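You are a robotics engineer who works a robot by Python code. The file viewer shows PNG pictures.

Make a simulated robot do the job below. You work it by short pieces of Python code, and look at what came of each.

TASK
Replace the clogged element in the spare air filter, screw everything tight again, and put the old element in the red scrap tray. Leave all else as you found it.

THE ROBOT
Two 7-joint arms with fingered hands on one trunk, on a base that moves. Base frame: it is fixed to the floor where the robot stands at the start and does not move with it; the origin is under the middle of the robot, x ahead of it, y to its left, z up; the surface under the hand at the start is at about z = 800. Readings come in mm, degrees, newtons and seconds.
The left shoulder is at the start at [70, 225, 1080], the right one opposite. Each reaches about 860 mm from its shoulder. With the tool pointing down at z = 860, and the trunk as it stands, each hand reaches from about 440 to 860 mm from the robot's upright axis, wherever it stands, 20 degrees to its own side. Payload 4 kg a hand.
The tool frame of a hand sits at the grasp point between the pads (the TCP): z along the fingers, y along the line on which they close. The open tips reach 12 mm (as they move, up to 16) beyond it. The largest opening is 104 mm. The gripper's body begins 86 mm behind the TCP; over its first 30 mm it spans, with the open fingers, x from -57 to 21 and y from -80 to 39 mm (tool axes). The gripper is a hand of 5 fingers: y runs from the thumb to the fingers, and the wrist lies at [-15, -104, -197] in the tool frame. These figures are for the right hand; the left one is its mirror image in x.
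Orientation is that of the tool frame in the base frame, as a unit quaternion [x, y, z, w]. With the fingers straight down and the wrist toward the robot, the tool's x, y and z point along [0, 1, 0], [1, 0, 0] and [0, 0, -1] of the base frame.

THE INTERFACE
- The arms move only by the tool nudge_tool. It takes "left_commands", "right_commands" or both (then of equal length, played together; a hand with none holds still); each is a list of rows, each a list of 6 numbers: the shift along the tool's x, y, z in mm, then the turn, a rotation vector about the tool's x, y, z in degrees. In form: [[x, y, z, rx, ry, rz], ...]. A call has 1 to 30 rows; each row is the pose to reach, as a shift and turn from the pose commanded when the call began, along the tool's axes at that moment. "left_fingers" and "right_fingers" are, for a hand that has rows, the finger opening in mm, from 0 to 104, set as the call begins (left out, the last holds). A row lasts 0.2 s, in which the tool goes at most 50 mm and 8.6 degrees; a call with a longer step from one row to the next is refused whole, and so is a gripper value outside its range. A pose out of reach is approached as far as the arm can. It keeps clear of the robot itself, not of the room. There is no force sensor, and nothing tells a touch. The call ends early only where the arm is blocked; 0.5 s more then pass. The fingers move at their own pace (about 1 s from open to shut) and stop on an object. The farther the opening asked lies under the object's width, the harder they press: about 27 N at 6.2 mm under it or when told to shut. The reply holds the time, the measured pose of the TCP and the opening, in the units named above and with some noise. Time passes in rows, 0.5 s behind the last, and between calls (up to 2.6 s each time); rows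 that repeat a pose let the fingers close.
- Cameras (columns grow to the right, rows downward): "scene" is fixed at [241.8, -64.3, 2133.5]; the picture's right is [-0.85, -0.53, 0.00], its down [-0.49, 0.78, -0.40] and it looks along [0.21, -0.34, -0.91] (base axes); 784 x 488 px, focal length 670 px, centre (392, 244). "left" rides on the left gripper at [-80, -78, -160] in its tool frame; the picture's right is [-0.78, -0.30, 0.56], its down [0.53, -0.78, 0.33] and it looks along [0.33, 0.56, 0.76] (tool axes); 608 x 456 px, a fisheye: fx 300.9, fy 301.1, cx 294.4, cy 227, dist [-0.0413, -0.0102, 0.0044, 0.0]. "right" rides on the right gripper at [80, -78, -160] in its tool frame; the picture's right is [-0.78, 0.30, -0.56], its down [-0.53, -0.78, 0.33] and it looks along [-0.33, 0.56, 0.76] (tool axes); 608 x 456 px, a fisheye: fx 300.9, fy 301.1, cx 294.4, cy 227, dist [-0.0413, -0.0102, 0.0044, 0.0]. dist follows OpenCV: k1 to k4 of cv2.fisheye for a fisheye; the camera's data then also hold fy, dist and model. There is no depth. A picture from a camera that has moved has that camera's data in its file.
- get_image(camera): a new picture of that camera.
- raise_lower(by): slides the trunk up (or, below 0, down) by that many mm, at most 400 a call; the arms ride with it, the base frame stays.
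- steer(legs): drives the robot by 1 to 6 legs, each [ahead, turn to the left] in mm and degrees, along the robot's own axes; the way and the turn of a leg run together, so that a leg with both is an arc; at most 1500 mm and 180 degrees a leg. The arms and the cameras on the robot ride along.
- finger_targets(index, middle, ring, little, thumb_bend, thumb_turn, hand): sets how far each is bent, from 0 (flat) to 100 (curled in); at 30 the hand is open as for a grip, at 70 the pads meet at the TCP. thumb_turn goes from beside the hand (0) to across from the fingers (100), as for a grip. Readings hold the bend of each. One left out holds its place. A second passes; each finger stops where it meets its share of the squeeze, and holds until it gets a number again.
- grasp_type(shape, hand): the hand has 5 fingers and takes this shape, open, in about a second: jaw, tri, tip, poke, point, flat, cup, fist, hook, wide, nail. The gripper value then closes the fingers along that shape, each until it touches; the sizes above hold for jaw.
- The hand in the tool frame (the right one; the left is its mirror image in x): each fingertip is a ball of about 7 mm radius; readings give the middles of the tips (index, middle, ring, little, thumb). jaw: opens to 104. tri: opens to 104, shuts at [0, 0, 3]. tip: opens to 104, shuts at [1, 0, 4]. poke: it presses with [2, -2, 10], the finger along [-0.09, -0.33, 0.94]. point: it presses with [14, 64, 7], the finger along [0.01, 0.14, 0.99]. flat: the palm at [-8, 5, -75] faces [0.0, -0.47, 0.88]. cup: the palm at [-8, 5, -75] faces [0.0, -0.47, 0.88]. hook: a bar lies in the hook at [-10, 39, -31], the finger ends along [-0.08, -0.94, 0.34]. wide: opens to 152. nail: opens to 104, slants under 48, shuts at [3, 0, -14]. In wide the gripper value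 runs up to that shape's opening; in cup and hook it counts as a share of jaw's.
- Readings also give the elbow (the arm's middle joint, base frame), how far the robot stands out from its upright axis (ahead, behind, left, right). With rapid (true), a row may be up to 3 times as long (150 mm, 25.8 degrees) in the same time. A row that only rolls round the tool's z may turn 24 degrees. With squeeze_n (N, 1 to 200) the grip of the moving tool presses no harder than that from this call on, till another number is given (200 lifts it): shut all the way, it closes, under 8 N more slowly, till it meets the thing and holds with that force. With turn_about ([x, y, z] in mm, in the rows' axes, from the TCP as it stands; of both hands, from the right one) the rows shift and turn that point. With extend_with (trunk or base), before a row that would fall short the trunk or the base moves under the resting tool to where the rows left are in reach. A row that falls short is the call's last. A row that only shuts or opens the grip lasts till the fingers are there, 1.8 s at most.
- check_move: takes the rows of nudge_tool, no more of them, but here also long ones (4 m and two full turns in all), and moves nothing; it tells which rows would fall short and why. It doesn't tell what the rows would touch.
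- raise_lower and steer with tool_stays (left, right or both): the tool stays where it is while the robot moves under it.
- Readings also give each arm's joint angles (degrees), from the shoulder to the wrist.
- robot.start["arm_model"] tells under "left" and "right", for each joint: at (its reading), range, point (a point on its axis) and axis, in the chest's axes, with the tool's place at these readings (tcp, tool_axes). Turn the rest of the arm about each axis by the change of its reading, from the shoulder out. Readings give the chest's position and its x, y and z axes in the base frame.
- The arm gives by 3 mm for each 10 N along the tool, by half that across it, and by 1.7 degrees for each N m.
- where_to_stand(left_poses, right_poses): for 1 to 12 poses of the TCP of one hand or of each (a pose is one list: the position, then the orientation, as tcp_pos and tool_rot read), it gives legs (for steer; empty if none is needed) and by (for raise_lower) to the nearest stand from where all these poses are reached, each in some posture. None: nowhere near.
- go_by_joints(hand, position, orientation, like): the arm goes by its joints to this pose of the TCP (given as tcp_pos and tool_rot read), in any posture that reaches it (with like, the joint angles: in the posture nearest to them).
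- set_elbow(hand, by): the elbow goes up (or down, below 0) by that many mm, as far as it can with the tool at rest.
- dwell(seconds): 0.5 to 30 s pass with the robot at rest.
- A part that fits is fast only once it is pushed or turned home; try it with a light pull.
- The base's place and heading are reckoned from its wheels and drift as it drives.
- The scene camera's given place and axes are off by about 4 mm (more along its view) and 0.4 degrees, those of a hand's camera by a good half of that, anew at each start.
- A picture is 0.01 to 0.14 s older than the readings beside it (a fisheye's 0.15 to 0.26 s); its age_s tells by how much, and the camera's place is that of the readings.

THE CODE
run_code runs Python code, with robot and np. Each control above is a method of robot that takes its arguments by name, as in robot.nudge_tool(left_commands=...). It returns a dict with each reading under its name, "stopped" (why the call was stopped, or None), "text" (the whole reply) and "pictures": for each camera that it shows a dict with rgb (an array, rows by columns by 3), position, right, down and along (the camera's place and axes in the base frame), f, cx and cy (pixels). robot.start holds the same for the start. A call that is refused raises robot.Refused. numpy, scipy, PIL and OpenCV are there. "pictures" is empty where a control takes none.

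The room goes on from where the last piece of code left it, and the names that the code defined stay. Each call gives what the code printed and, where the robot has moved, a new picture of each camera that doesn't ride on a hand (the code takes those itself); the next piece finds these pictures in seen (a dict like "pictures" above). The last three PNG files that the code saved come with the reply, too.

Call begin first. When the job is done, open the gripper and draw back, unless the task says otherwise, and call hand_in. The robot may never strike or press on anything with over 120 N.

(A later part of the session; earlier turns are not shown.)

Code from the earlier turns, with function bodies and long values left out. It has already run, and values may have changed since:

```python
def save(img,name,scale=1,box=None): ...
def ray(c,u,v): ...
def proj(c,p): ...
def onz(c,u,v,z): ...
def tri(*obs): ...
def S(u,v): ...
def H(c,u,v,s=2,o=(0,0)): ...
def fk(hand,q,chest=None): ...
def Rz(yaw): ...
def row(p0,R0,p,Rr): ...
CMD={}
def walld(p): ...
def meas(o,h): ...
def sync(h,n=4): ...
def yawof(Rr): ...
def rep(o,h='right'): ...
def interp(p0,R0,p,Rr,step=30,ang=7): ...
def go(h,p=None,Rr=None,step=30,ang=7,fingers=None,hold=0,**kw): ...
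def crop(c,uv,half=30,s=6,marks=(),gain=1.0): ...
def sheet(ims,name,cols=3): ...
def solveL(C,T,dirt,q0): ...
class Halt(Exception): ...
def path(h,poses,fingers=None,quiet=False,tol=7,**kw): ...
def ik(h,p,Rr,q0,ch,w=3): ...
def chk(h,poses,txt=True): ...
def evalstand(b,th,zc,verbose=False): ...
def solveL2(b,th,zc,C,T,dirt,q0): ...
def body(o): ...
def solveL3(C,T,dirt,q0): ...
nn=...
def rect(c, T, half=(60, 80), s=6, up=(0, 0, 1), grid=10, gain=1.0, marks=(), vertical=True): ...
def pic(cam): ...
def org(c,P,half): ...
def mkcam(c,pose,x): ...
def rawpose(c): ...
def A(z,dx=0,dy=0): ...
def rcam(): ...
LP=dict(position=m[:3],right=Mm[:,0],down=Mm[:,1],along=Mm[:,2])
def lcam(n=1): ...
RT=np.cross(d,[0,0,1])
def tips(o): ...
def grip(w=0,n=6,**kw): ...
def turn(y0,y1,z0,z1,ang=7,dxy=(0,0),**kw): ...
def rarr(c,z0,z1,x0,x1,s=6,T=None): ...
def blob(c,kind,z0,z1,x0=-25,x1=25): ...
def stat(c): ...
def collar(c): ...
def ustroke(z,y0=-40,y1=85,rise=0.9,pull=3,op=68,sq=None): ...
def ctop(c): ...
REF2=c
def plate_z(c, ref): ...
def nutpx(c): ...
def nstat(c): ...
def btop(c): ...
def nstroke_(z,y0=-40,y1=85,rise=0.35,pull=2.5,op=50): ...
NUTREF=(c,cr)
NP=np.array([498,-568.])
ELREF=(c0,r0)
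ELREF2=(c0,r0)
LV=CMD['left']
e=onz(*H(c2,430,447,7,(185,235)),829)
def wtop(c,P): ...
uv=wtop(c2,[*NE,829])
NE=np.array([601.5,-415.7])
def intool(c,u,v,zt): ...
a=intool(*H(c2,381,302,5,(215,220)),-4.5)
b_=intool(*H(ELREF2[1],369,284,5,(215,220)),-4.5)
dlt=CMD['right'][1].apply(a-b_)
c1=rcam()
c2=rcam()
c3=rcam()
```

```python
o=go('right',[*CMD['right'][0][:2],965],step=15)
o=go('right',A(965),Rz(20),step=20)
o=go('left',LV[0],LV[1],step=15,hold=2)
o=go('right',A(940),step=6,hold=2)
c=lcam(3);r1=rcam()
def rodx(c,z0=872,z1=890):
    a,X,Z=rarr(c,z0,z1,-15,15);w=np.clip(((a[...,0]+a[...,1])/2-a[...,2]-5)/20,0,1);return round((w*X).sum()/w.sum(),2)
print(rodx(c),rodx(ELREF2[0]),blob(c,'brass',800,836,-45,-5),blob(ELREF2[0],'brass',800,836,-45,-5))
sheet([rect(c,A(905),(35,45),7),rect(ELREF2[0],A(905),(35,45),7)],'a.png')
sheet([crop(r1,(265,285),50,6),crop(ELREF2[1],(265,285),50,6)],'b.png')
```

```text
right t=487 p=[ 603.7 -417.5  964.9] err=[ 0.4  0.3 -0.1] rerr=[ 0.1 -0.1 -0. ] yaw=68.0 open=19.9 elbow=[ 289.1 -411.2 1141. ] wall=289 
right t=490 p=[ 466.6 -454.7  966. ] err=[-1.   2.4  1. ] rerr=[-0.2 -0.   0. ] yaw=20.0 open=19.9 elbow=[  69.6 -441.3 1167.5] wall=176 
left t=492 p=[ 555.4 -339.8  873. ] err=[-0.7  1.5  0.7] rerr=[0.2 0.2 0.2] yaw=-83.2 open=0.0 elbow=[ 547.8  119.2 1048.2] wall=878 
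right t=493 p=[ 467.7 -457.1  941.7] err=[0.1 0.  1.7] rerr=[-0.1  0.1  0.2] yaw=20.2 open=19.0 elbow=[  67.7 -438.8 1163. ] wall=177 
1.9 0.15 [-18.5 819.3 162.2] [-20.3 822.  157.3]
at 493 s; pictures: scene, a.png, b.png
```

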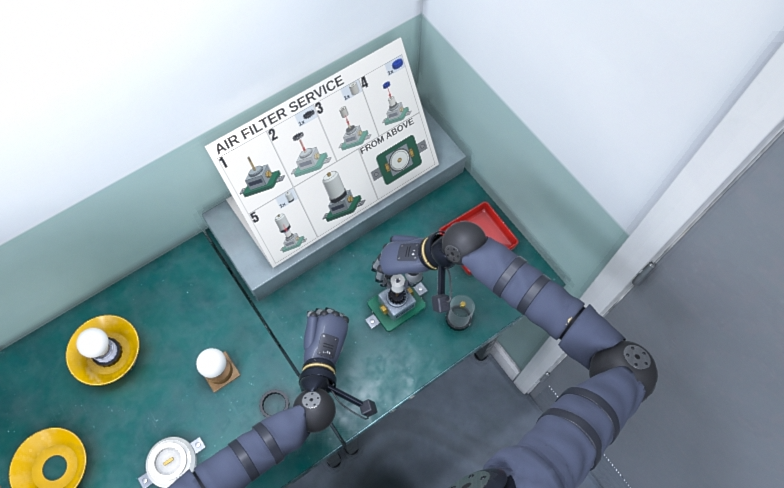

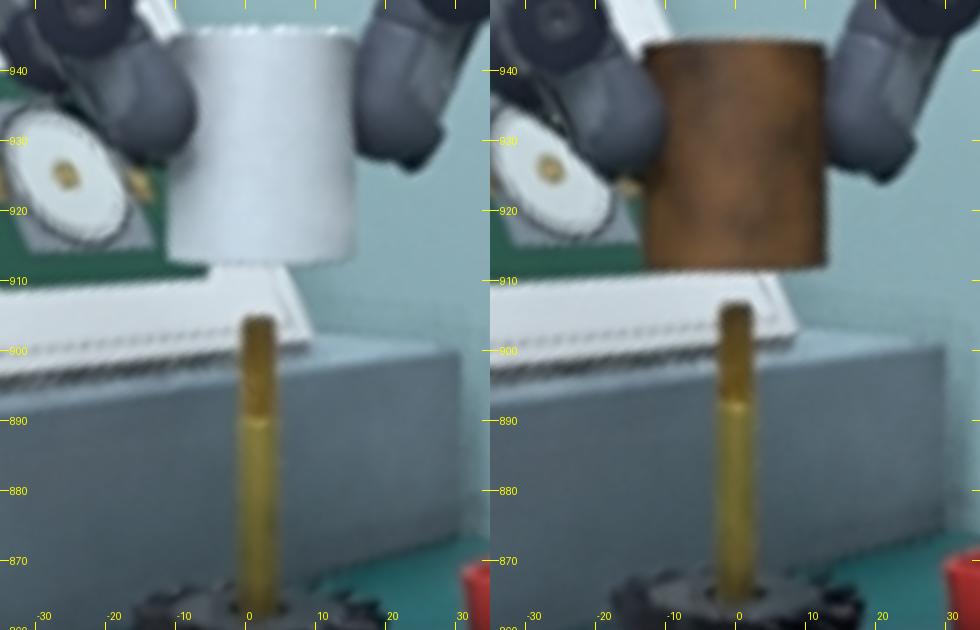

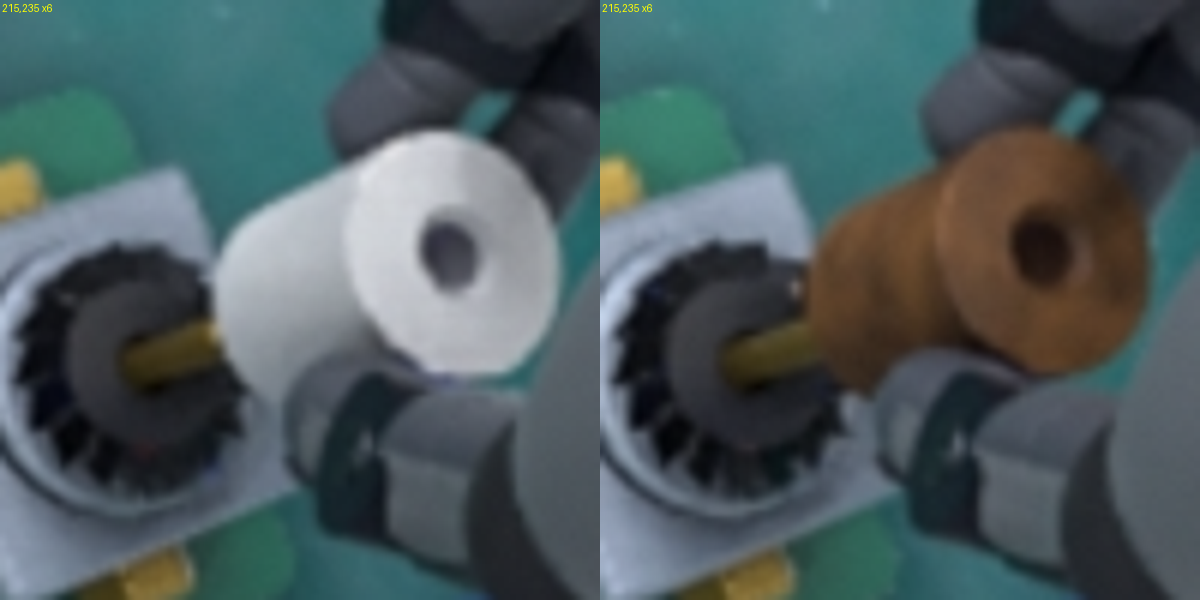

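```python
LP['position']=LP['position']-1.75*RT+[0,0,2.3]
Ry=CMD['right'][1];dxy=Ry.apply([0.4,0.1,0])[:2]*-1*-1
print(dxy)
ims=[];rims=[]
for zz in (934,930,924):
    o=go('right',A(zz,*dxy),step=1.5,hold=1);print('   ',tips(o).ravel());ims.append(rect(lcam(),A(905),(30,45),6));rims.append(crop(rcam(),(270,285),45,4))
    if o['right_tcp_pos'][2]-zz>3: break
sheet(ims,'a.png');sheet(rims,'b.png')
```

```text
[-0.   0.4]
right t=494 p=[ 468.6 -455.8  933.1] err=[ 1.   0.9 -0.9] rerr=[-0.1  0.1  0.2] yaw=20.2 open=19.0 elbow=[  72.4 -439.3 1159. ] wall=179 
    [  8.1  16.7   3.8  -9.5  16.4   3.7  -1.2 -17.7   2.2]
right t=495 p=[ 466.9 -456.5  930.2] err=[-0.7  0.2  0.2] rerr=[-0.1  0.1  0.2] yaw=20.2 open=19.0 elbow=[  74.  -439.3 1156.7] wall=179 
    [  8.1  16.7   3.8  -9.5  16.4   3.7  -1.2 -17.7   2.2]
right t=496 p=[ 467.2 -455.2  923.1] err=[-0.4  1.5 -0.9] rerr=[0.1 0.1 0.2] yaw=20.2 open=19.0 elbow=[  74.  -437.9 1156.8] wall=180 
    [  8.1  16.7   3.8  -9.5  16.4   3.7  -1.2 -17.7   2.2]
at 497 s; pictures: scene, a.png, b.png
```

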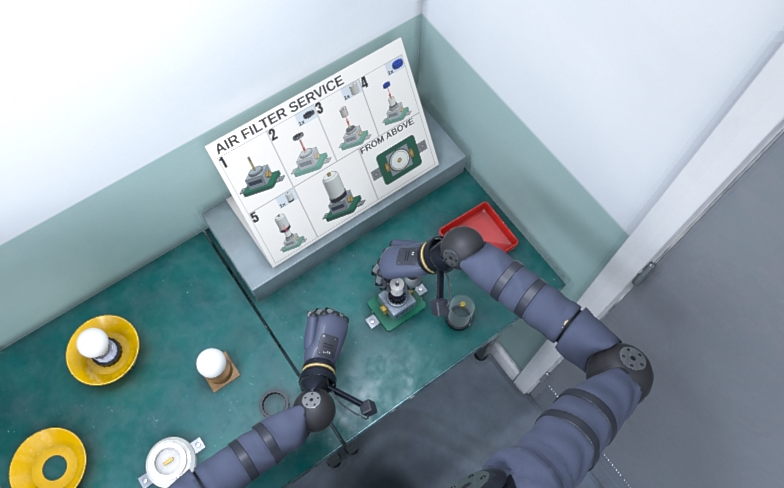

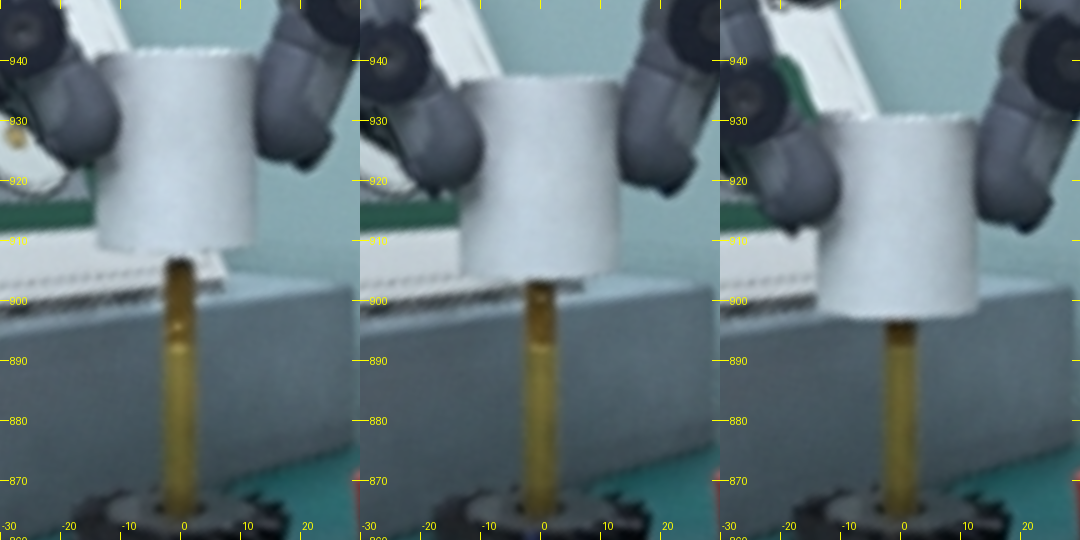

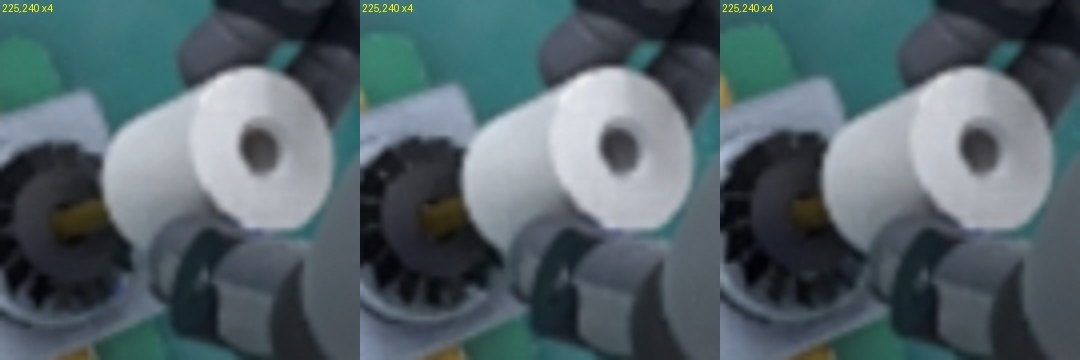

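```python
ims=[];rims=[]
for zz in (905,893,890,888.5):
    o=go('right',A(zz,0,0.2),step=3,hold=1);print('   ',tips(o).ravel())
    if o['right_tcp_pos'][2]-zz>3.5: break
ims.append(rect(lcam(),A(885),(30,40),7));rims.append(crop(rcam(),(270,285),45,5))
if CMD['right'][0][2]<891:
    go('right',A(890.5,0,0.2),quiet=True)
    o=grip(46,4);ims.append(rect(lcam(2),A(885),(30,40),7));rims.append(crop(rcam(),(270,285),45,5))
ims.append(rect(ELREF[0],A(885),(30,40),7))
sheet(ims,'a.png');sheet(rims,'b.png')
```

```text
right t=498 p=[ 468.3 -456.1  904.1] err=[ 0.7  0.8 -0.9] rerr=[-0.1  0.1  0.2] yaw=20.2 open=17.9 elbow=[  75.4 -432.2 1145.1] wall=186 
    [  8.1  16.7   3.8  -8.   15.8   2.6  -0.5 -17.6   2.9]
right t=500 p=[ 466.6 -457.5  892.5] err=[-1.  -0.6 -0.5] rerr=[0.1 0.1 0.2] yaw=20.2 open=17.8 elbow=[  77.5 -432.1 1141.3] wall=187 
    [  8.1  16.7   3.8  -8.   16.1   3.6  -0.5 -17.6   2.9]
right t=500 p=[ 466.7 -456.6  891.5] err=[-0.9  0.3  1.5] rerr=[-0.1 -0.1  0.1] yaw=20.1 open=17.9 elbow=[  74.8 -436.1 1140.5] wall=182 
    [  8.1  16.7   3.8  -8.   16.1   3.6  -0.5 -17.6   2.9]
right t=500 p=[ 467.1 -456.9  891.4] err=[-0.5  0.   2.9] rerr=[-0.1 -0.1  0.1] yaw=20.1 open=17.9 elbow=[  78.2 -428.7 1136.4] wall=191 
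    [  8.1  16.7   3.8  -7.7  15.8   3.5  -0.5 -17.6   2.9]
right t=503 p=[ 466.4 -455.6  890.1] err=[-1.2  1.3 -0.4] rerr=[-0.1  0.1  0.2] yaw=20.2 open=46.5 elbow=[  74.1 -430.9 1139.2] wall=187 
  tips [  9.3  29.9   4.5  -7.9  29.7   3.8  -0.2 -31.2   3.3]
at 503 s; pictures: scene, a.png, b.png
```

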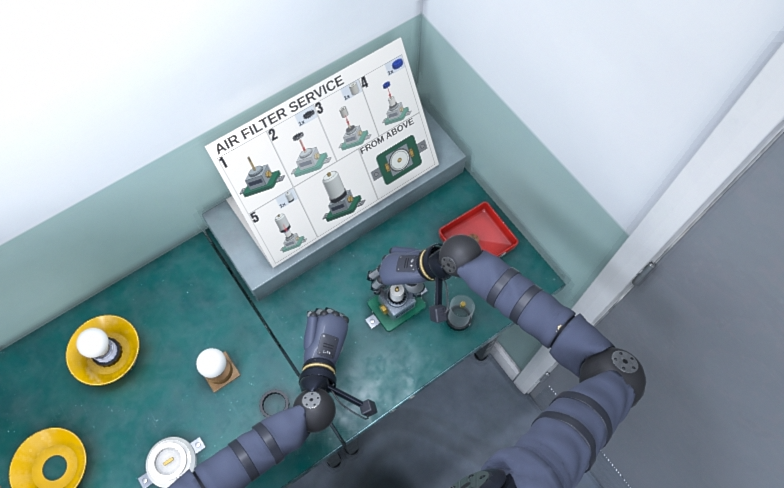

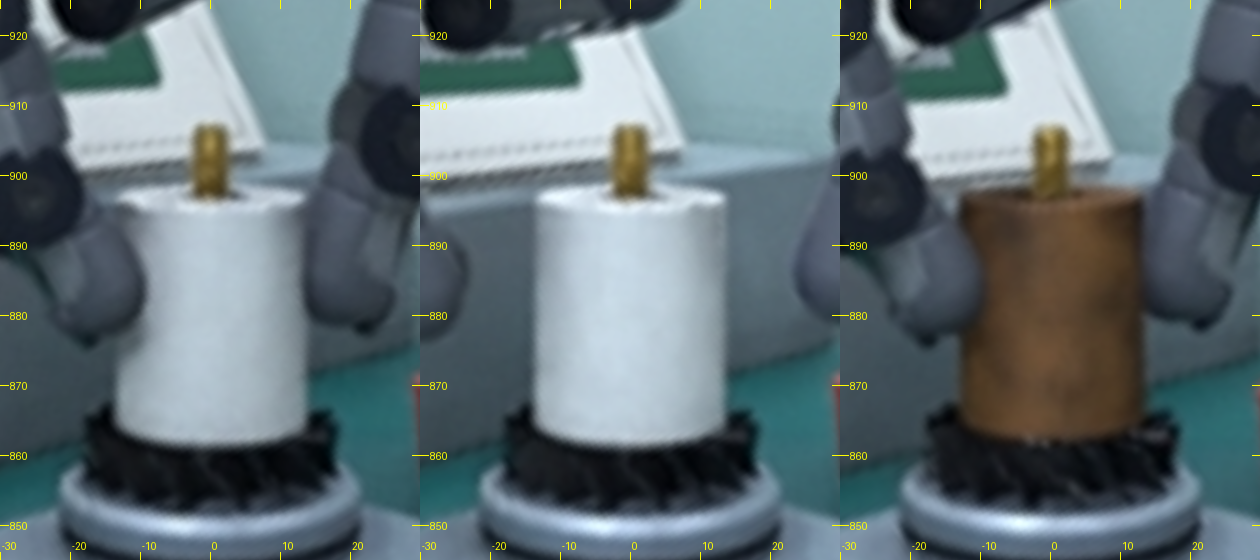

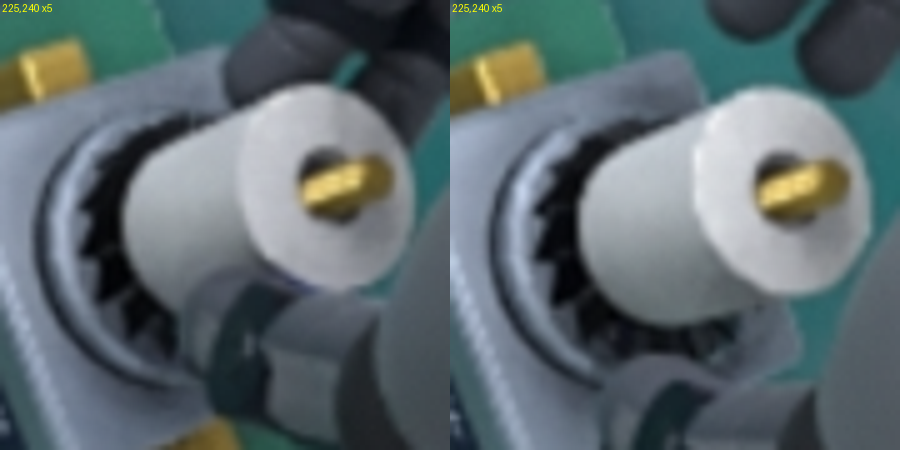

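```python
o=go('right',A(955),step=10)
o=go('right',[*NP,955],step=20,fingers=50)
o=go('right',[*NP,835],step=15,hold=2);robot.dwell(seconds=1);c1=rcam()
def nhole(c,P,r=9):
    uv=proj(c,P);a=c['rgb'].astype(float)[...,2];Y,X=np.mgrid[:456,:608]
    for it in range(3):
        m=((X-uv[0])**2+(Y-uv[1])**2<r**2);w=np.clip(np.percentile(a[m],80)*0.75-a,0,None)*m
        uv=np.array([(w*X).sum(),(w*Y).sum()])/w.sum()
    return uv
uvr=nhole(NUTREF[1],A(932));print('ref',uvr,intool(NUTREF[1],*uvr,0.5))
uv=nhole(c1,[*NP,809]);print(uv,onz(c1,*uv,809.5))
crop(c1,(265,285),60,6,marks=[uv]).save('a.png')
```

```text
right t=505 p=[ 467.3 -456.9  954.3] err=[-0.3  0.2 -0.7] rerr=[-0.1  0.1  0.2] yaw=20.2 open=46.5 elbow=[  68.  -443.6 1164.5] wall=173 
right t=506 p=[ 497.9 -566.1  955.7] err=[-0.1  1.9  0.7] rerr=[ 0.1 -0.1  0.1] yaw=20.1 open=49.2 elbow=[ 149.2 -441.5 1143.2] wall=206 
right t=508 p=[ 496.9 -567.9  835.4] err=[-1.1  0.1  0.4] rerr=[0. 0. 0.] yaw=20.0 open=49.2 elbow=[ 173.4 -417.6 1099.2] wall=238 
ref [284.6 280. ] [ 0.9 -1.1  0.5]
[269.7 278. ] [ 503.7 -565.4  809.5]
at 510 s; pictures: scene, a.png
```

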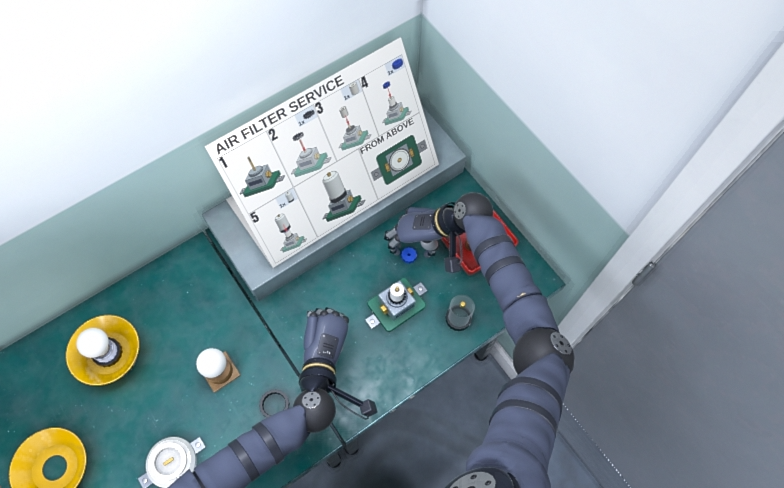

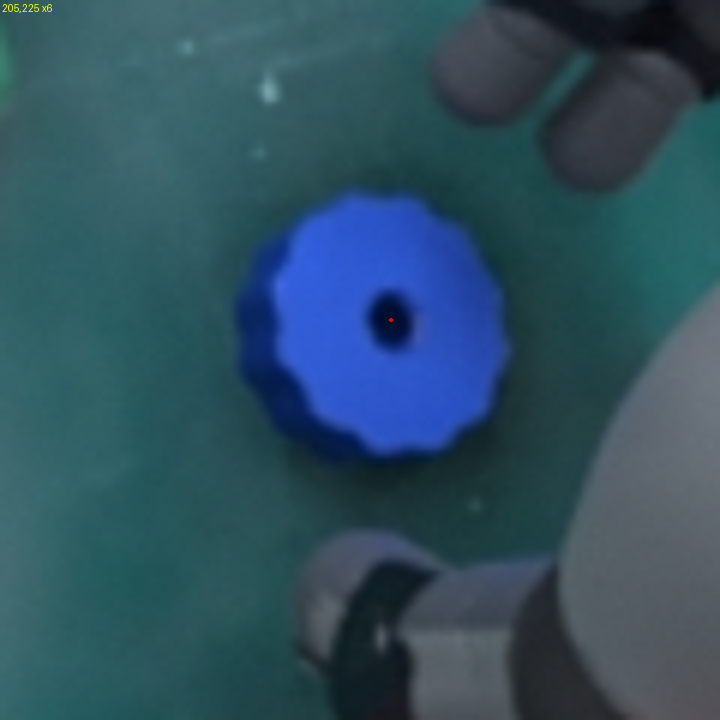

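```python
NP2=onz(c1,*uv,809.5)[:2]-Rz(20).apply([0.8,-0.5,0])[:2]
o=go('right',[*NP2,825],step=5,quiet=True)
o=go('right',[*NP2,811],step=4,hold=2);c1=rcam();uv=nhole(c1,[*NP2,809]);it=intool(c1,*uv,1.5);print(uv,it)
if np.hypot(it[0]-0.8,it[1]+0.5)>0.8:
    NP2=NP2+Rz(20).apply([it[0]-0.8,it[1]+0.5,0])[:2];o=go('right',[*NP2,811],hold=2);c1=rcam();uv=nhole(c1,[*NP2,809]);print(uv,intool(c1,*uv,1.5))
o=grip(0,6,squeeze_n=15);c2=rcam()
o=go('right',[*NP2,835],step=5,hold=1);c3=rcam();uv=nhole(c3,[*NP2,833]);print(uv,intool(c3,*uv,1.5))
sheet([crop(x,(275,280),45,4) for x in (c1,c2,c3,NUTREF[1])],'a.png',4)
```

```text
right t=512 p=[ 504.8 -566.5  812.6] err=[ 0.3 -0.6  1.6] rerr=[-0.1 -0.1  0.2] yaw=20.2 open=49.2 elbow=[ 192.4 -410.6 1093.5] wall=252 
[282.3 279.1] [ 2.2 -0.9  1.5]
right t=512 p=[ 503.6 -565.1  811.3] err=[ 0.  -0.3  0.3] rerr=[-0.2 -0.1  0.1] yaw=20.1 open=49.3 elbow=[ 192.  -410.5 1093. ] wall=252 
[284.5 279.9] [ 0.5 -0.6  1.5]
right t=515 p=[ 501.1 -565.2  810.8] err=[-2.5 -0.4 -0.2] rerr=[ 0.  0. -0.] yaw=20.0 open=26.3 elbow=[ 192.  -410.5 1093. ] wall=252 
  tips [  8.7  17.5   3.8  -9.4  18.8   3.    0.1 -21.4   3.5]
right t=516 p=[ 503.2 -564.4  834.6] err=[-0.4  0.4 -0.4] rerr=[-0.1  0.1 -0. ] yaw=20.0 open=26.0 elbow=[ 180.2 -419.3 1101.6] wall=239 
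[284.6 281.4] [ 0.1 -1.5  1.5]
at 516 s; pictures: scene, a.png
```

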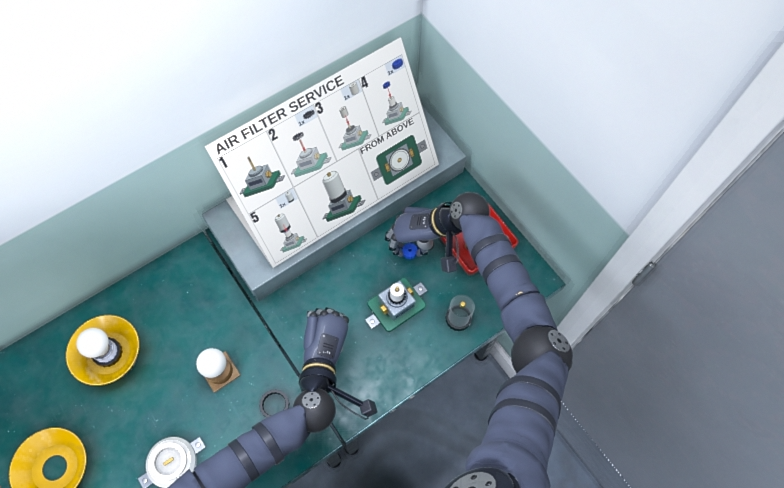

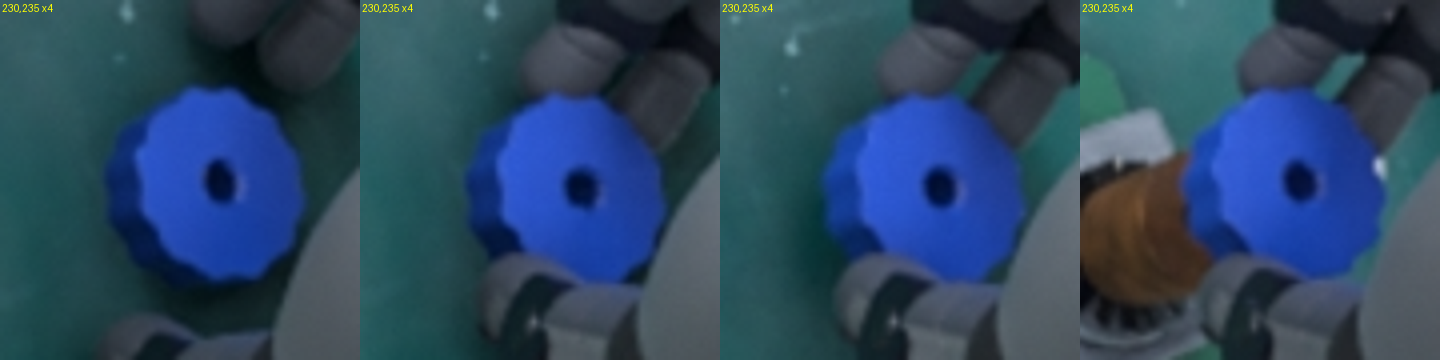

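```python
o=go('right',[*NP2,958],step=15)
o=go('right',A(958),step=15)
o=go('right',A(950),step=4,hold=2);rA=rcam();lA=lcam(2)
o=go('right',A(923),step=4,hold=2);rB=rcam();lB=lcam(3)
sheet([crop(rA,(260,288),45,7),crop(rB,(270,285),45,7)],'b.png')
sheet([rect(lA,A(920),(30,40),8),rect(lB,A(905),(30,40),8)],'a.png')
print(rodx(lB,899,905),blob(lB,'blue',905,935),btop(lB))
```

```text
right t=518 p=[ 502.8 -564.2  957.3] err=[-0.8  0.6 -0.7] rerr=[-0.1  0.1 -0. ] yaw=20.0 open=26.0 elbow=[ 153.1 -446.6 1145.1] wall=203 
right t=520 p=[ 467.6 -457.6  959.4] err=[ 0.  -0.5  1.4] rerr=[-0.3  0.   0.1] yaw=20.1 open=25.8 elbow=[  70.7 -443.  1168.5] wall=174 
right t=521 p=[ 468.2 -456.4  952.1] err=[0.6 0.7 2.1] rerr=[-0.1  0.1  0.2] yaw=20.2 open=25.7 elbow=[  69.8 -438.7 1163.3] wall=178 
right t=523 p=[ 468.6 -457.1  921.6] err=[ 1.   0.  -1.4] rerr=[-0.3  0.   0.2] yaw=20.2 open=25.7 elbow=[  75.6 -434.2 1153.2] wall=185 
-0.21 [  2.1 914.8 363.9] (922.17, 907.67)
at 523 s; pictures: scene, b.png, a.png
```

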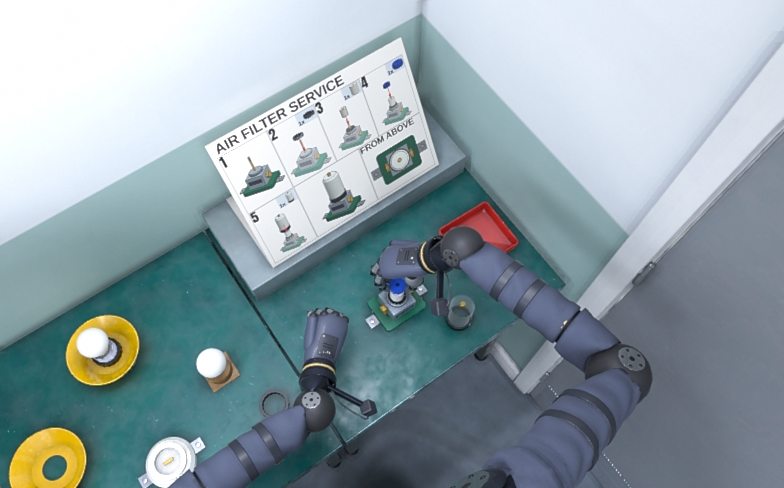

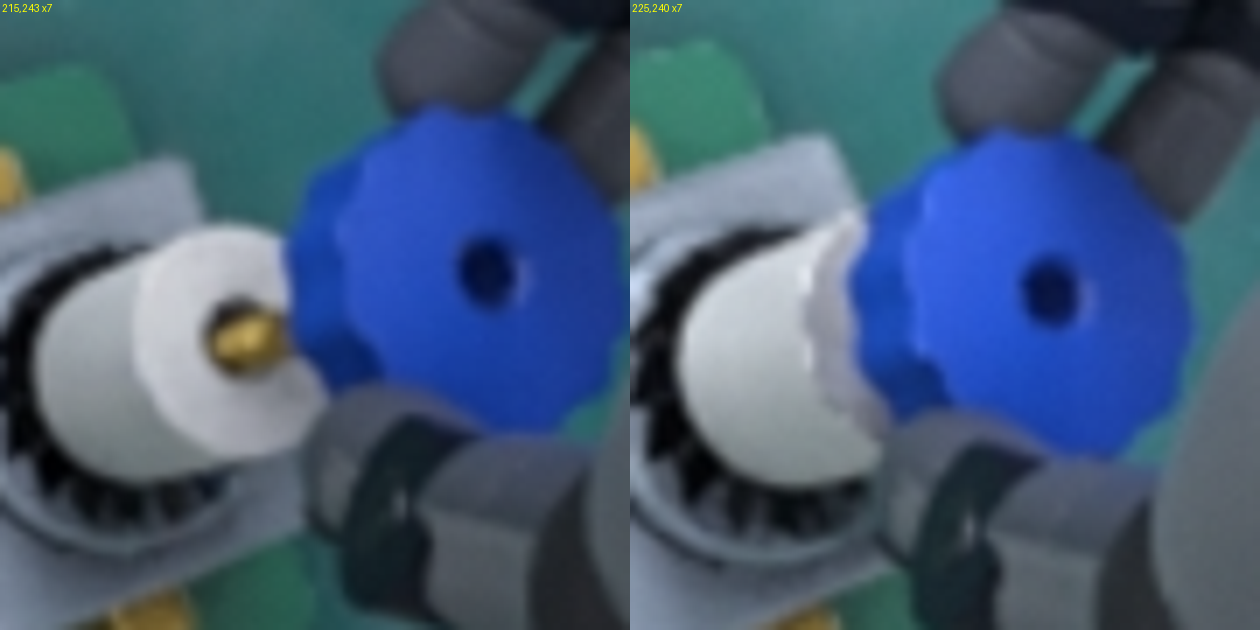

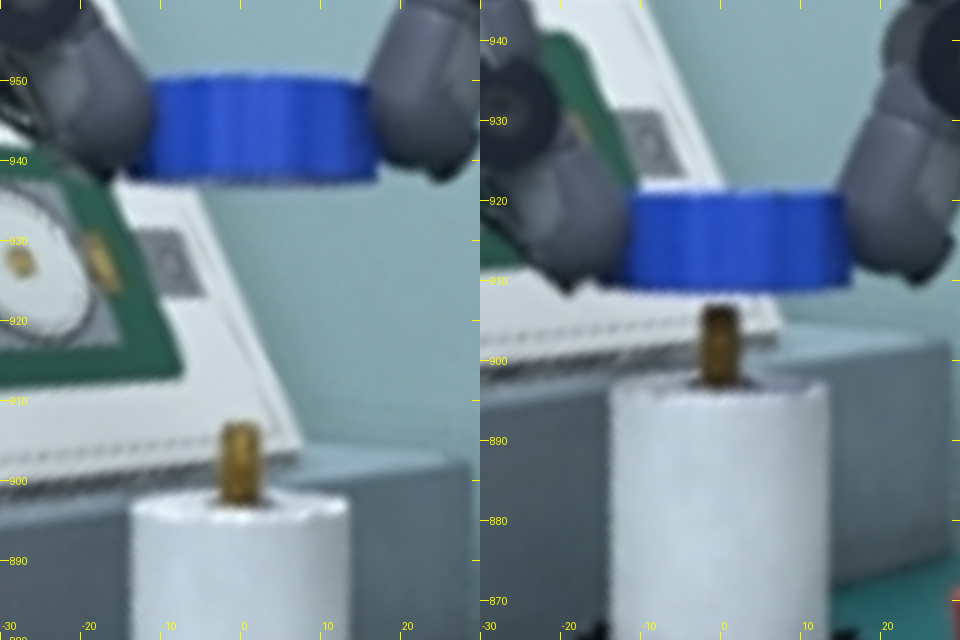

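```python
z0=2.5
nA=intool(*H(rA,492,271,7,(215,243)),z0);eA=intool(*H(rA,243,341,7,(215,243)),z0+52.3);print('A nut',np.round(nA,2).tolist(),'elem',np.round(eA,2).tolist(),'world',np.round(Rz(20).apply(nA-eA),2).tolist(),'RT',Rz(20).apply(nA-eA)@RT)
nB=intool(*H(rB,1056-630,292,7,(225,240)),z0)
def circ(P,r,n=36): 
    t=np.linspace(0,2*np.pi,n,endpoint=False);return np.array(P)+np.c_[r*np.cos(t),r*np.sin(t),0*t]
def over(c,nt,dzs,half=45,s=9,ctr=(262,286)):
    p,Rr=c['cmd'];P=p+Rr.apply(nt)
    return crop(c,ctr,half,s,marks=[proj(c,circ(P-[0,0,dz],r)) for dz,r in dzs])
sheet([over(rA,nA,[(0,15.8),(0,3),(52.3,13.1),(52.3,4),(84.3,13.1)],half=48,s=7),over(rB,nB,[(0,15.8),(0,3),(23.9,13.1),(55.9,13.1)],half=48,s=7)],'a.png')
```

```text
A nut [-0.55, -0.87, 2.5] elem [0.49, 0.35, 54.8] world [-0.79, -1.4, 52.3] RT 1.1862624523929992
at 523 s; pictures: a.png
```

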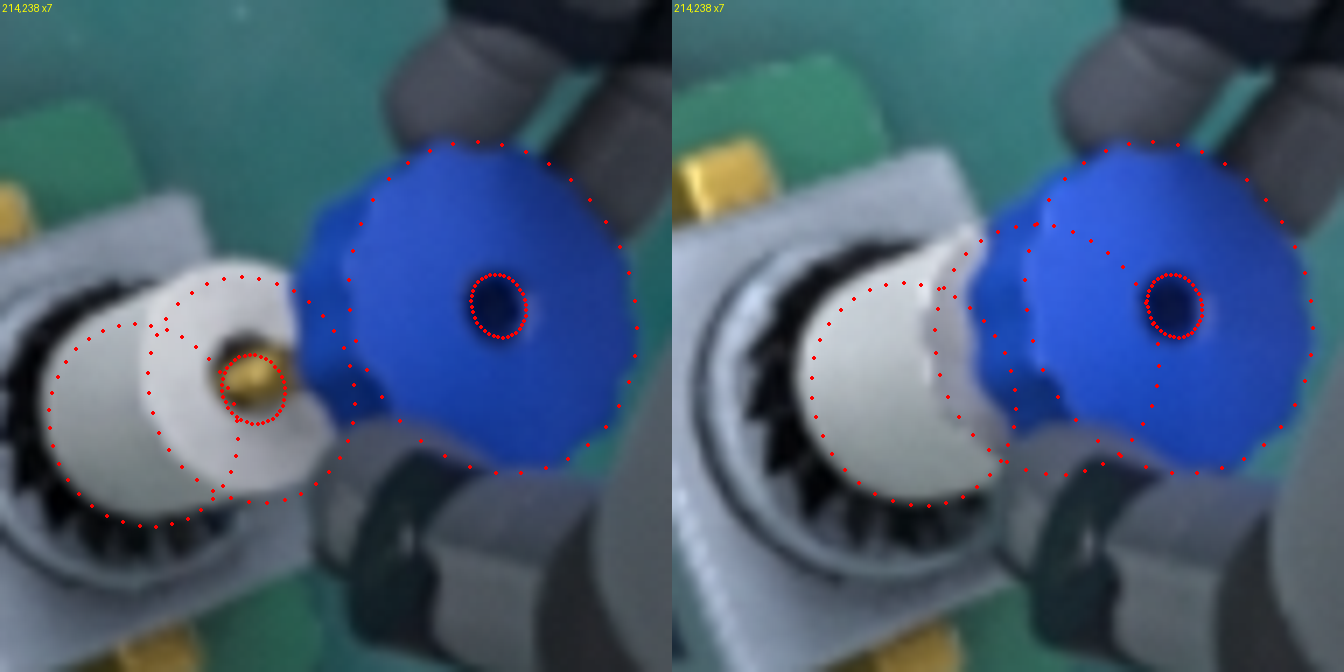

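```python
p,Rr=rB['cmd'];Pn=p+Rr.apply(nB);Pe=onz(rB,*(proj(rB,Pn-[0,0,55.9])+np.array([-8,-5])/7),Pn[2]-55.9);print(np.round(Pn-Pe,2).tolist(),(Pn-Pe)@RT)
dxy=-(Pn-Pe)[:2]*0.85
o=go('right',A(922.5,*dxy),hold=2);rB=rcam();lB=lcam(2)
ims=[rect(lB,A(905),(25,25),9)];rims=[over(rB,nB,[(0,15.8),(0,3),(23.4,13.3),(55.4,13.3)],half=48,s=5)]
for zz in (920,918,916):
    o=go('right',A(zz,*dxy),step=1,hold=1);c=lcam();print('   ',btop(c),tips(o).ravel());ims.append(rect(c,A(905),(25,25),9));r_=rcam()
    if btop(c)[0]-zz>1.0: break
rims.append(crop(r_,(262,286),48,5))
sheet(ims,'a.png',4);sheet(rims,'b.png')
```

```text
[0.33, -1.09, 55.9] 0.0242180525610202
right t=524 p=[ 467.6 -454.5  921.2] err=[ 0.3  1.7 -1.3] rerr=[-0.1  0.1  0.2] yaw=20.2 open=25.7 elbow=[  74.7 -438.1 1149.5] wall=181 
right t=525 p=[ 468.1 -457.7  919.3] err=[ 0.8 -1.5 -0.7] rerr=[-0.3  0.   0.2] yaw=20.2 open=25.7 elbow=[  74.7 -438.1 1149.5] wall=181 
    (920.17, 905.33) [  8.7  17.5   3.8  -9.5  19.2   3.    0.3 -21.5   1.8]
right t=526 p=[ 467.5 -456.6  917.2] err=[ 0.2 -0.4 -0.8] rerr=[-0.3  0.   0.2] yaw=20.2 open=25.0 elbow=[  74.9 -436.5 1149.7] wall=182 
    (918.17, 902.83) [  8.7  17.5   3.8  -9.5  19.2   3.    1.3 -22.1   3.2]
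right t=527 p=[ 468.1 -455.5  915.9] err=[ 0.8  0.7 -0.1] rerr=[-0.3  0.   0.2] yaw=20.2 open=24.3 elbow=[  76.  -434.2 1146.6] wall=185 
    (915.83, 900.17) [  8.7  17.5   3.8  -9.5  17.7   3.2   1.3 -22.1   3.2]
at 527 s; pictures: scene, a.png, b.png
```

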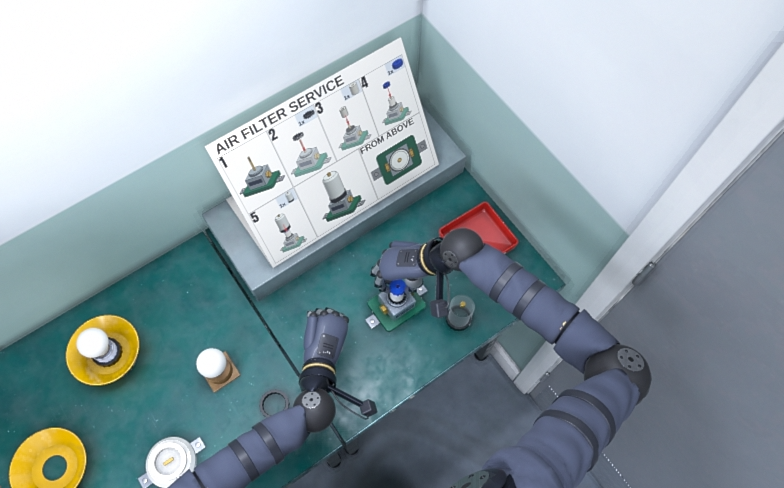

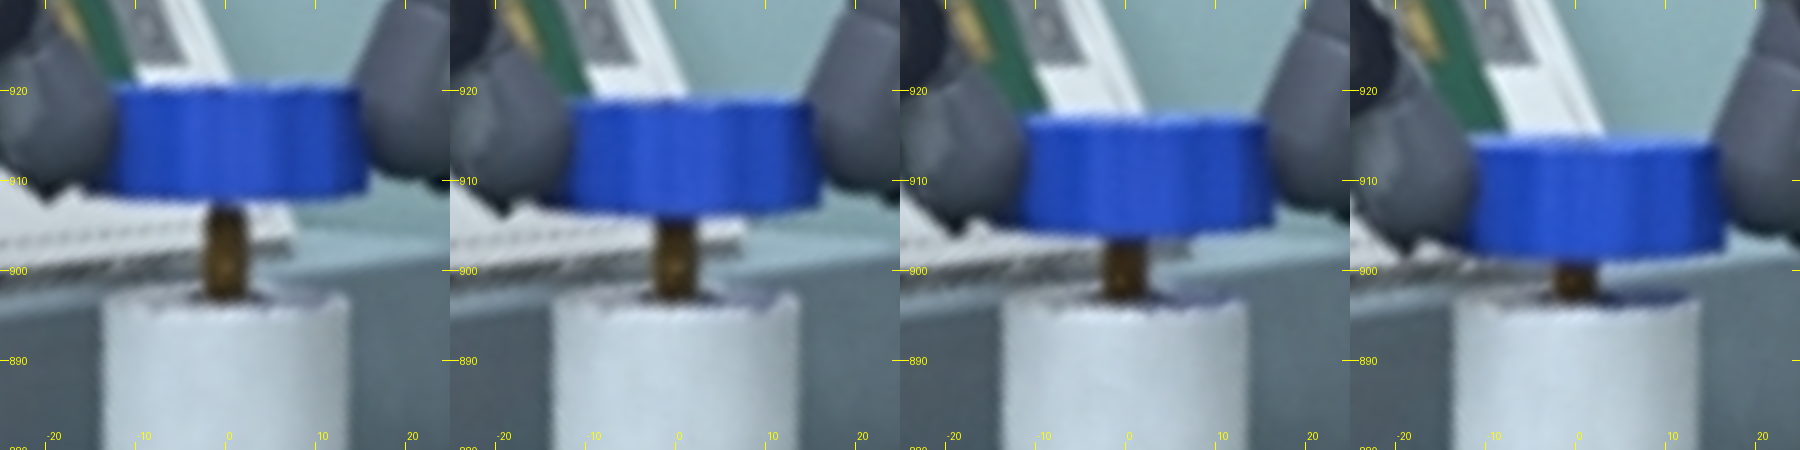

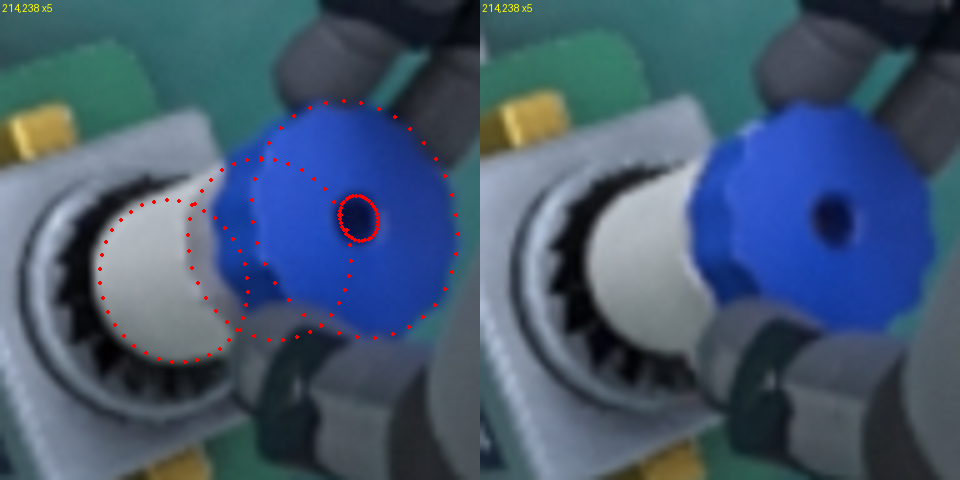

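```python
ims=[]
for zz in (914,912.5,911.5):
    o=go('right',A(zz,*dxy),step=1,hold=1);c=lcam();print('   ',btop(c),tips(o).ravel())
ims.append(rect(c,A(905),(25,25),9))
go('right',A(912.5,*dxy),quiet=True)
o=grip(50,4);c=lcam(2);print(nstat(c),btop(c));ims.append(rect(c,A(905),(25,25),9));ims.append(crop(rcam(),(275,280),45,5))
sheet(ims,'a.png')
```

```text
right t=527 p=[ 467.4 -456.   913.4] err=[ 0.1  0.2 -0.6] rerr=[-0.1  0.1  0.2] yaw=20.2 open=24.4 elbow=[  73.  -433.7 1151. ] wall=184 
    (914.83, 896.17) [  8.7  17.5   3.8  -9.8  18.8   3.9  -0.1 -21.1   3.6]
right t=528 p=[ 467.4 -456.   913.2] err=[0.1 0.2 0.7] rerr=[-0.2 -0.   0. ] yaw=20.0 open=24.5 elbow=[  73.  -433.7 1151. ] wall=184 
    (913.0, 895.67) [  8.7  17.5   3.8  -9.8  18.8   3.9  -0.1 -21.1   3.6]
right t=529 p=[ 467.3 -456.1  913. ] err=[-0.   0.1  1.5] rerr=[-0.2 -0.   0.2] yaw=20.2 open=24.6 elbow=[  74.8 -433.3 1144.8] wall=185 
    (913.17, 895.5) [  8.7  17.5   3.8  -9.8  18.8   3.9  -0.1 -21.1   3.6]
right t=531 p=[ 467.7 -454.8  911.6] err=[ 0.4  1.4 -0.9] rerr=[-0.3  0.   0.2] yaw=20.2 open=50.2 elbow=[  73.8 -434.5 1146.5] wall=184 
  tips [  8.8  32.2   3.7  -9.6  31.9   4.    0.5 -32.8   2.8]
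[0.34, 905.2, 473.6] (913.17, 895.67)
at 531 s; pictures: scene, a.png
```

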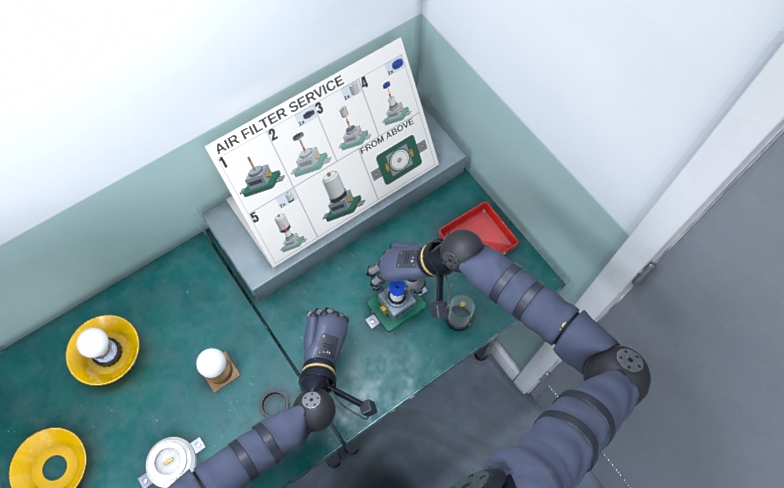

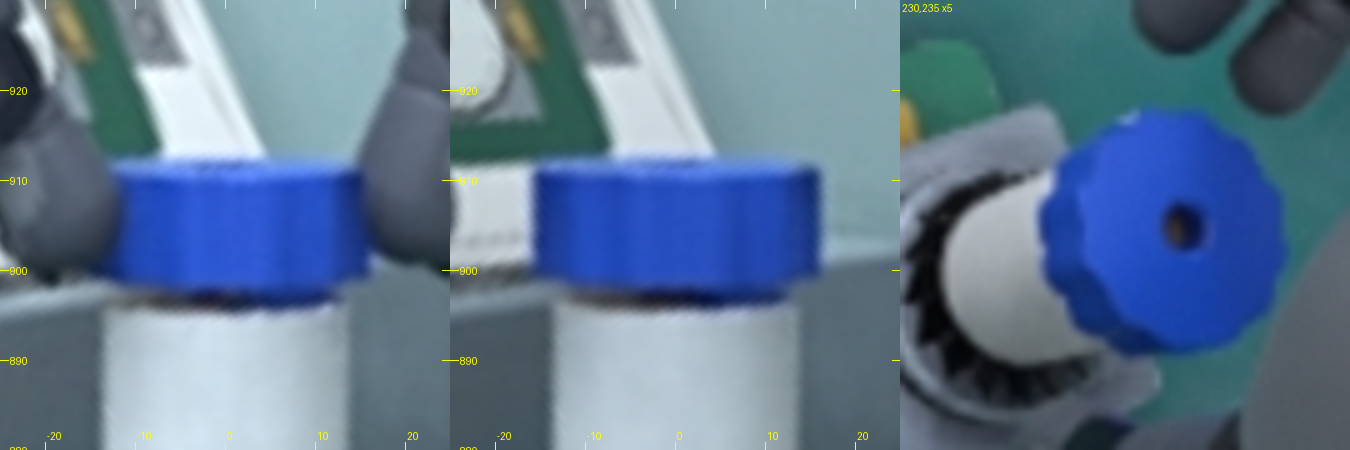

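```python
def ntop(c):
    # top and front-bottom of the nut, from the left half only (the right half has a blue reflection below)
    a,X,Z=rarr(c,885,925,-13,-3);w=np.clip((a[...,2]-(a[...,0]+a[...,1])/2-25)/50,0,1).mean(1);z=Z[:,0];h=blob(c,'brass',800,836,-45,-5)
    return round(float((w*z).sum()/w.sum()-h[1]+821.84),2)
print('refs tight',ntop(REF2),'now',ntop(c))
def tstroke(z,y0=85,y1=-40,fall=0.28,push=1.0,op=50,sq=15):
    go('right',A(z),Rz(y0),ang=15,quiet=True,hold=2)
    go('right',fingers=0,hold=4,quiet=True,squeeze_n=sq)
    go('right',A(z-push),quiet=True)
    o=turn(y0,y1,z-push,z-push-fall)
    r_=rcam()
    go('right',A(z-fall),quiet=True)
    go('right',fingers=op,hold=3,quiet=True)
    go('right',A(z-fall),Rz(20),ang=20,quiet=True,hold=1);c0=lcam(2)
    return c0,r_
z=910.5;nt=0
for i in range(3):
    c,r_=tstroke(z);z-=0.28;nt+=1;print('== stroke',nt,ntop(c),nstat(c))
sheet([rect(c,A(905),(25,25),9),crop(r_,(275,280),45,5)],'a.png')
```

```text
refs tight 901.88 now 905.44
right t=540 p=[ 467.4 -457.2  909.5] err=[-0.2 -0.1  0.3] rerr=[-0.1 -0.  -0.2] yaw=-40.2 open=25.6 elbow=[  68.5 -413.2 1109. ] wall=201 
  tips [  9.6  18.1   3.3  -8.8  18.8   3.2   0.8 -21.3   2.8]
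== stroke 1 905.09 [0.14, 904.87, 480.88]
right t=552 p=[ 468.1 -457.4  909.5] err=[ 0.5 -0.3  0.6] rerr=[-0.  -0.3 -0.4] yaw=-40.4 open=25.6 elbow=[  67.1 -422.2 1124.6] wall=192 
  tips [  8.   17.9   3.6  -9.2  19.1   4.6  -0.2 -21.1   2.4]
== stroke 2 904.96 [0.21, 904.77, 483.03]
right t=564 p=[ 468.3 -456.7  909.8] err=[0.7 0.4 1.1] rerr=[ 0.  -0.1 -0.2] yaw=-40.2 open=25.9 elbow=[  70.  -426.2 1141.2] wall=190 
  tips [  8.5  19.4   4.1 -10.2  19.    3.7   0.2 -21.    3.8]
== stroke 3 904.59 [0.21, 904.49, 480.83]
at 567 s; pictures: scene, a.png
```

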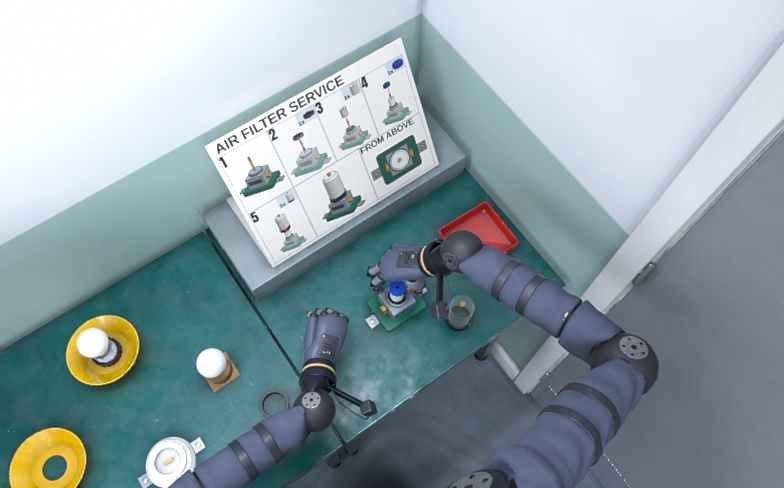

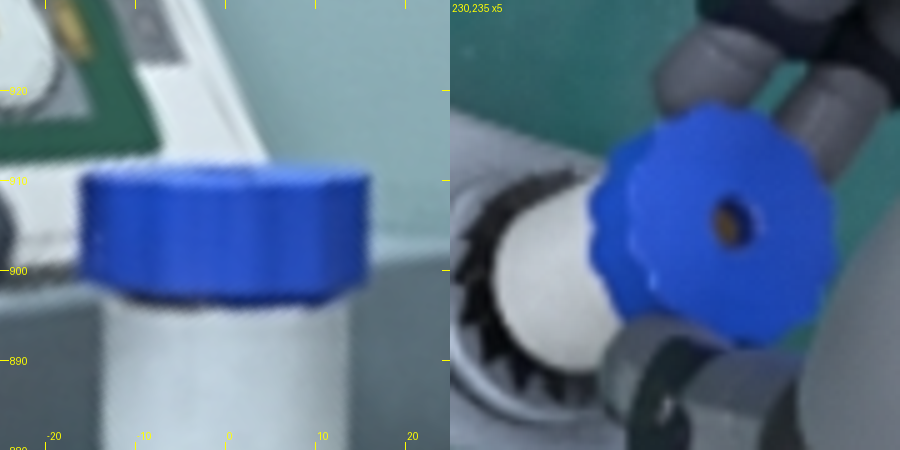

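```python
for i in range(5):
    c,r_=tstroke(z);z-=0.28;nt+=1;print('== stroke',nt,ntop(c),nstat(c))
sheet([rect(c,A(905),(25,25),9),rect(REF2,A(905),(25,25),9),crop(r_,(275,280),45,5)],'a.png')
```

```text
right t=575 p=[ 468.6 -457.4  910.6] err=[ 1.  -0.3  2.2] rerr=[-0.3 -0.2 -0.1] yaw=-40.1 open=23.9 elbow=[  70.9 -433.  1145. ] wall=184 
  tips [  9.   17.7   4.4  -8.3  19.    4.    0.9 -22.    3.5]
== stroke 4 904.06 [0.1, 904.02, 485.87]
right t=588 p=[ 469.8 -457.1  909.2] err=[2.2 0.  1.1] rerr=[-0.3 -0.8  0.1] yaw=-39.9 open=24.7 elbow=[  76.2 -440.8 1154.8] wall=179 
  tips [  9.5  17.8   3.7  -9.1  17.3   4.3   1.2 -22.7   3. ]
== stroke 5 903.76 [0.06, 903.79, 472.11]
right t=601 p=[ 467.7 -457.4  908.1] err=[ 0.1 -0.3  0.3] rerr=[-0.2 -0.4 -0.4] yaw=-40.4 open=25.0 elbow=[  74.8 -441.4 1162.2] wall=178 
  tips [  8.5  17.5   3.8  -8.7  17.3   3.2   0.5 -21.9   2.9]
== stroke 6 903.51 [0.12, 903.56, 478.89]
right t=613 p=[ 467.6 -458.2  909.1] err=[ 0.  -1.1  1.6] rerr=[-0.2 -0.5  0.1] yaw=-39.9 open=23.0 elbow=[  78.2 -447.6 1177.8] wall=173 
  tips [  9.2  18.6   3.4  -8.9  18.2   3.8  -0.3 -20.9   2.7]
== stroke 7 903.24 [0.21, 903.31, 471.28]
right t=624 p=[ 468.7 -457.5  907.4] err=[ 1.1 -0.4  0.1] rerr=[-0.3 -0.5 -0.1] yaw=-40.1 open=25.4 elbow=[  77.7 -449.9 1181. ] wall=171 
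  tips [  8.8  18.4   3.5 -10.3  18.5   4.1   0.4 -21.9   1.5]
== stroke 8 902.9 [0.15, 902.95, 465.84]
at 628 s; pictures: scene, a.png
```

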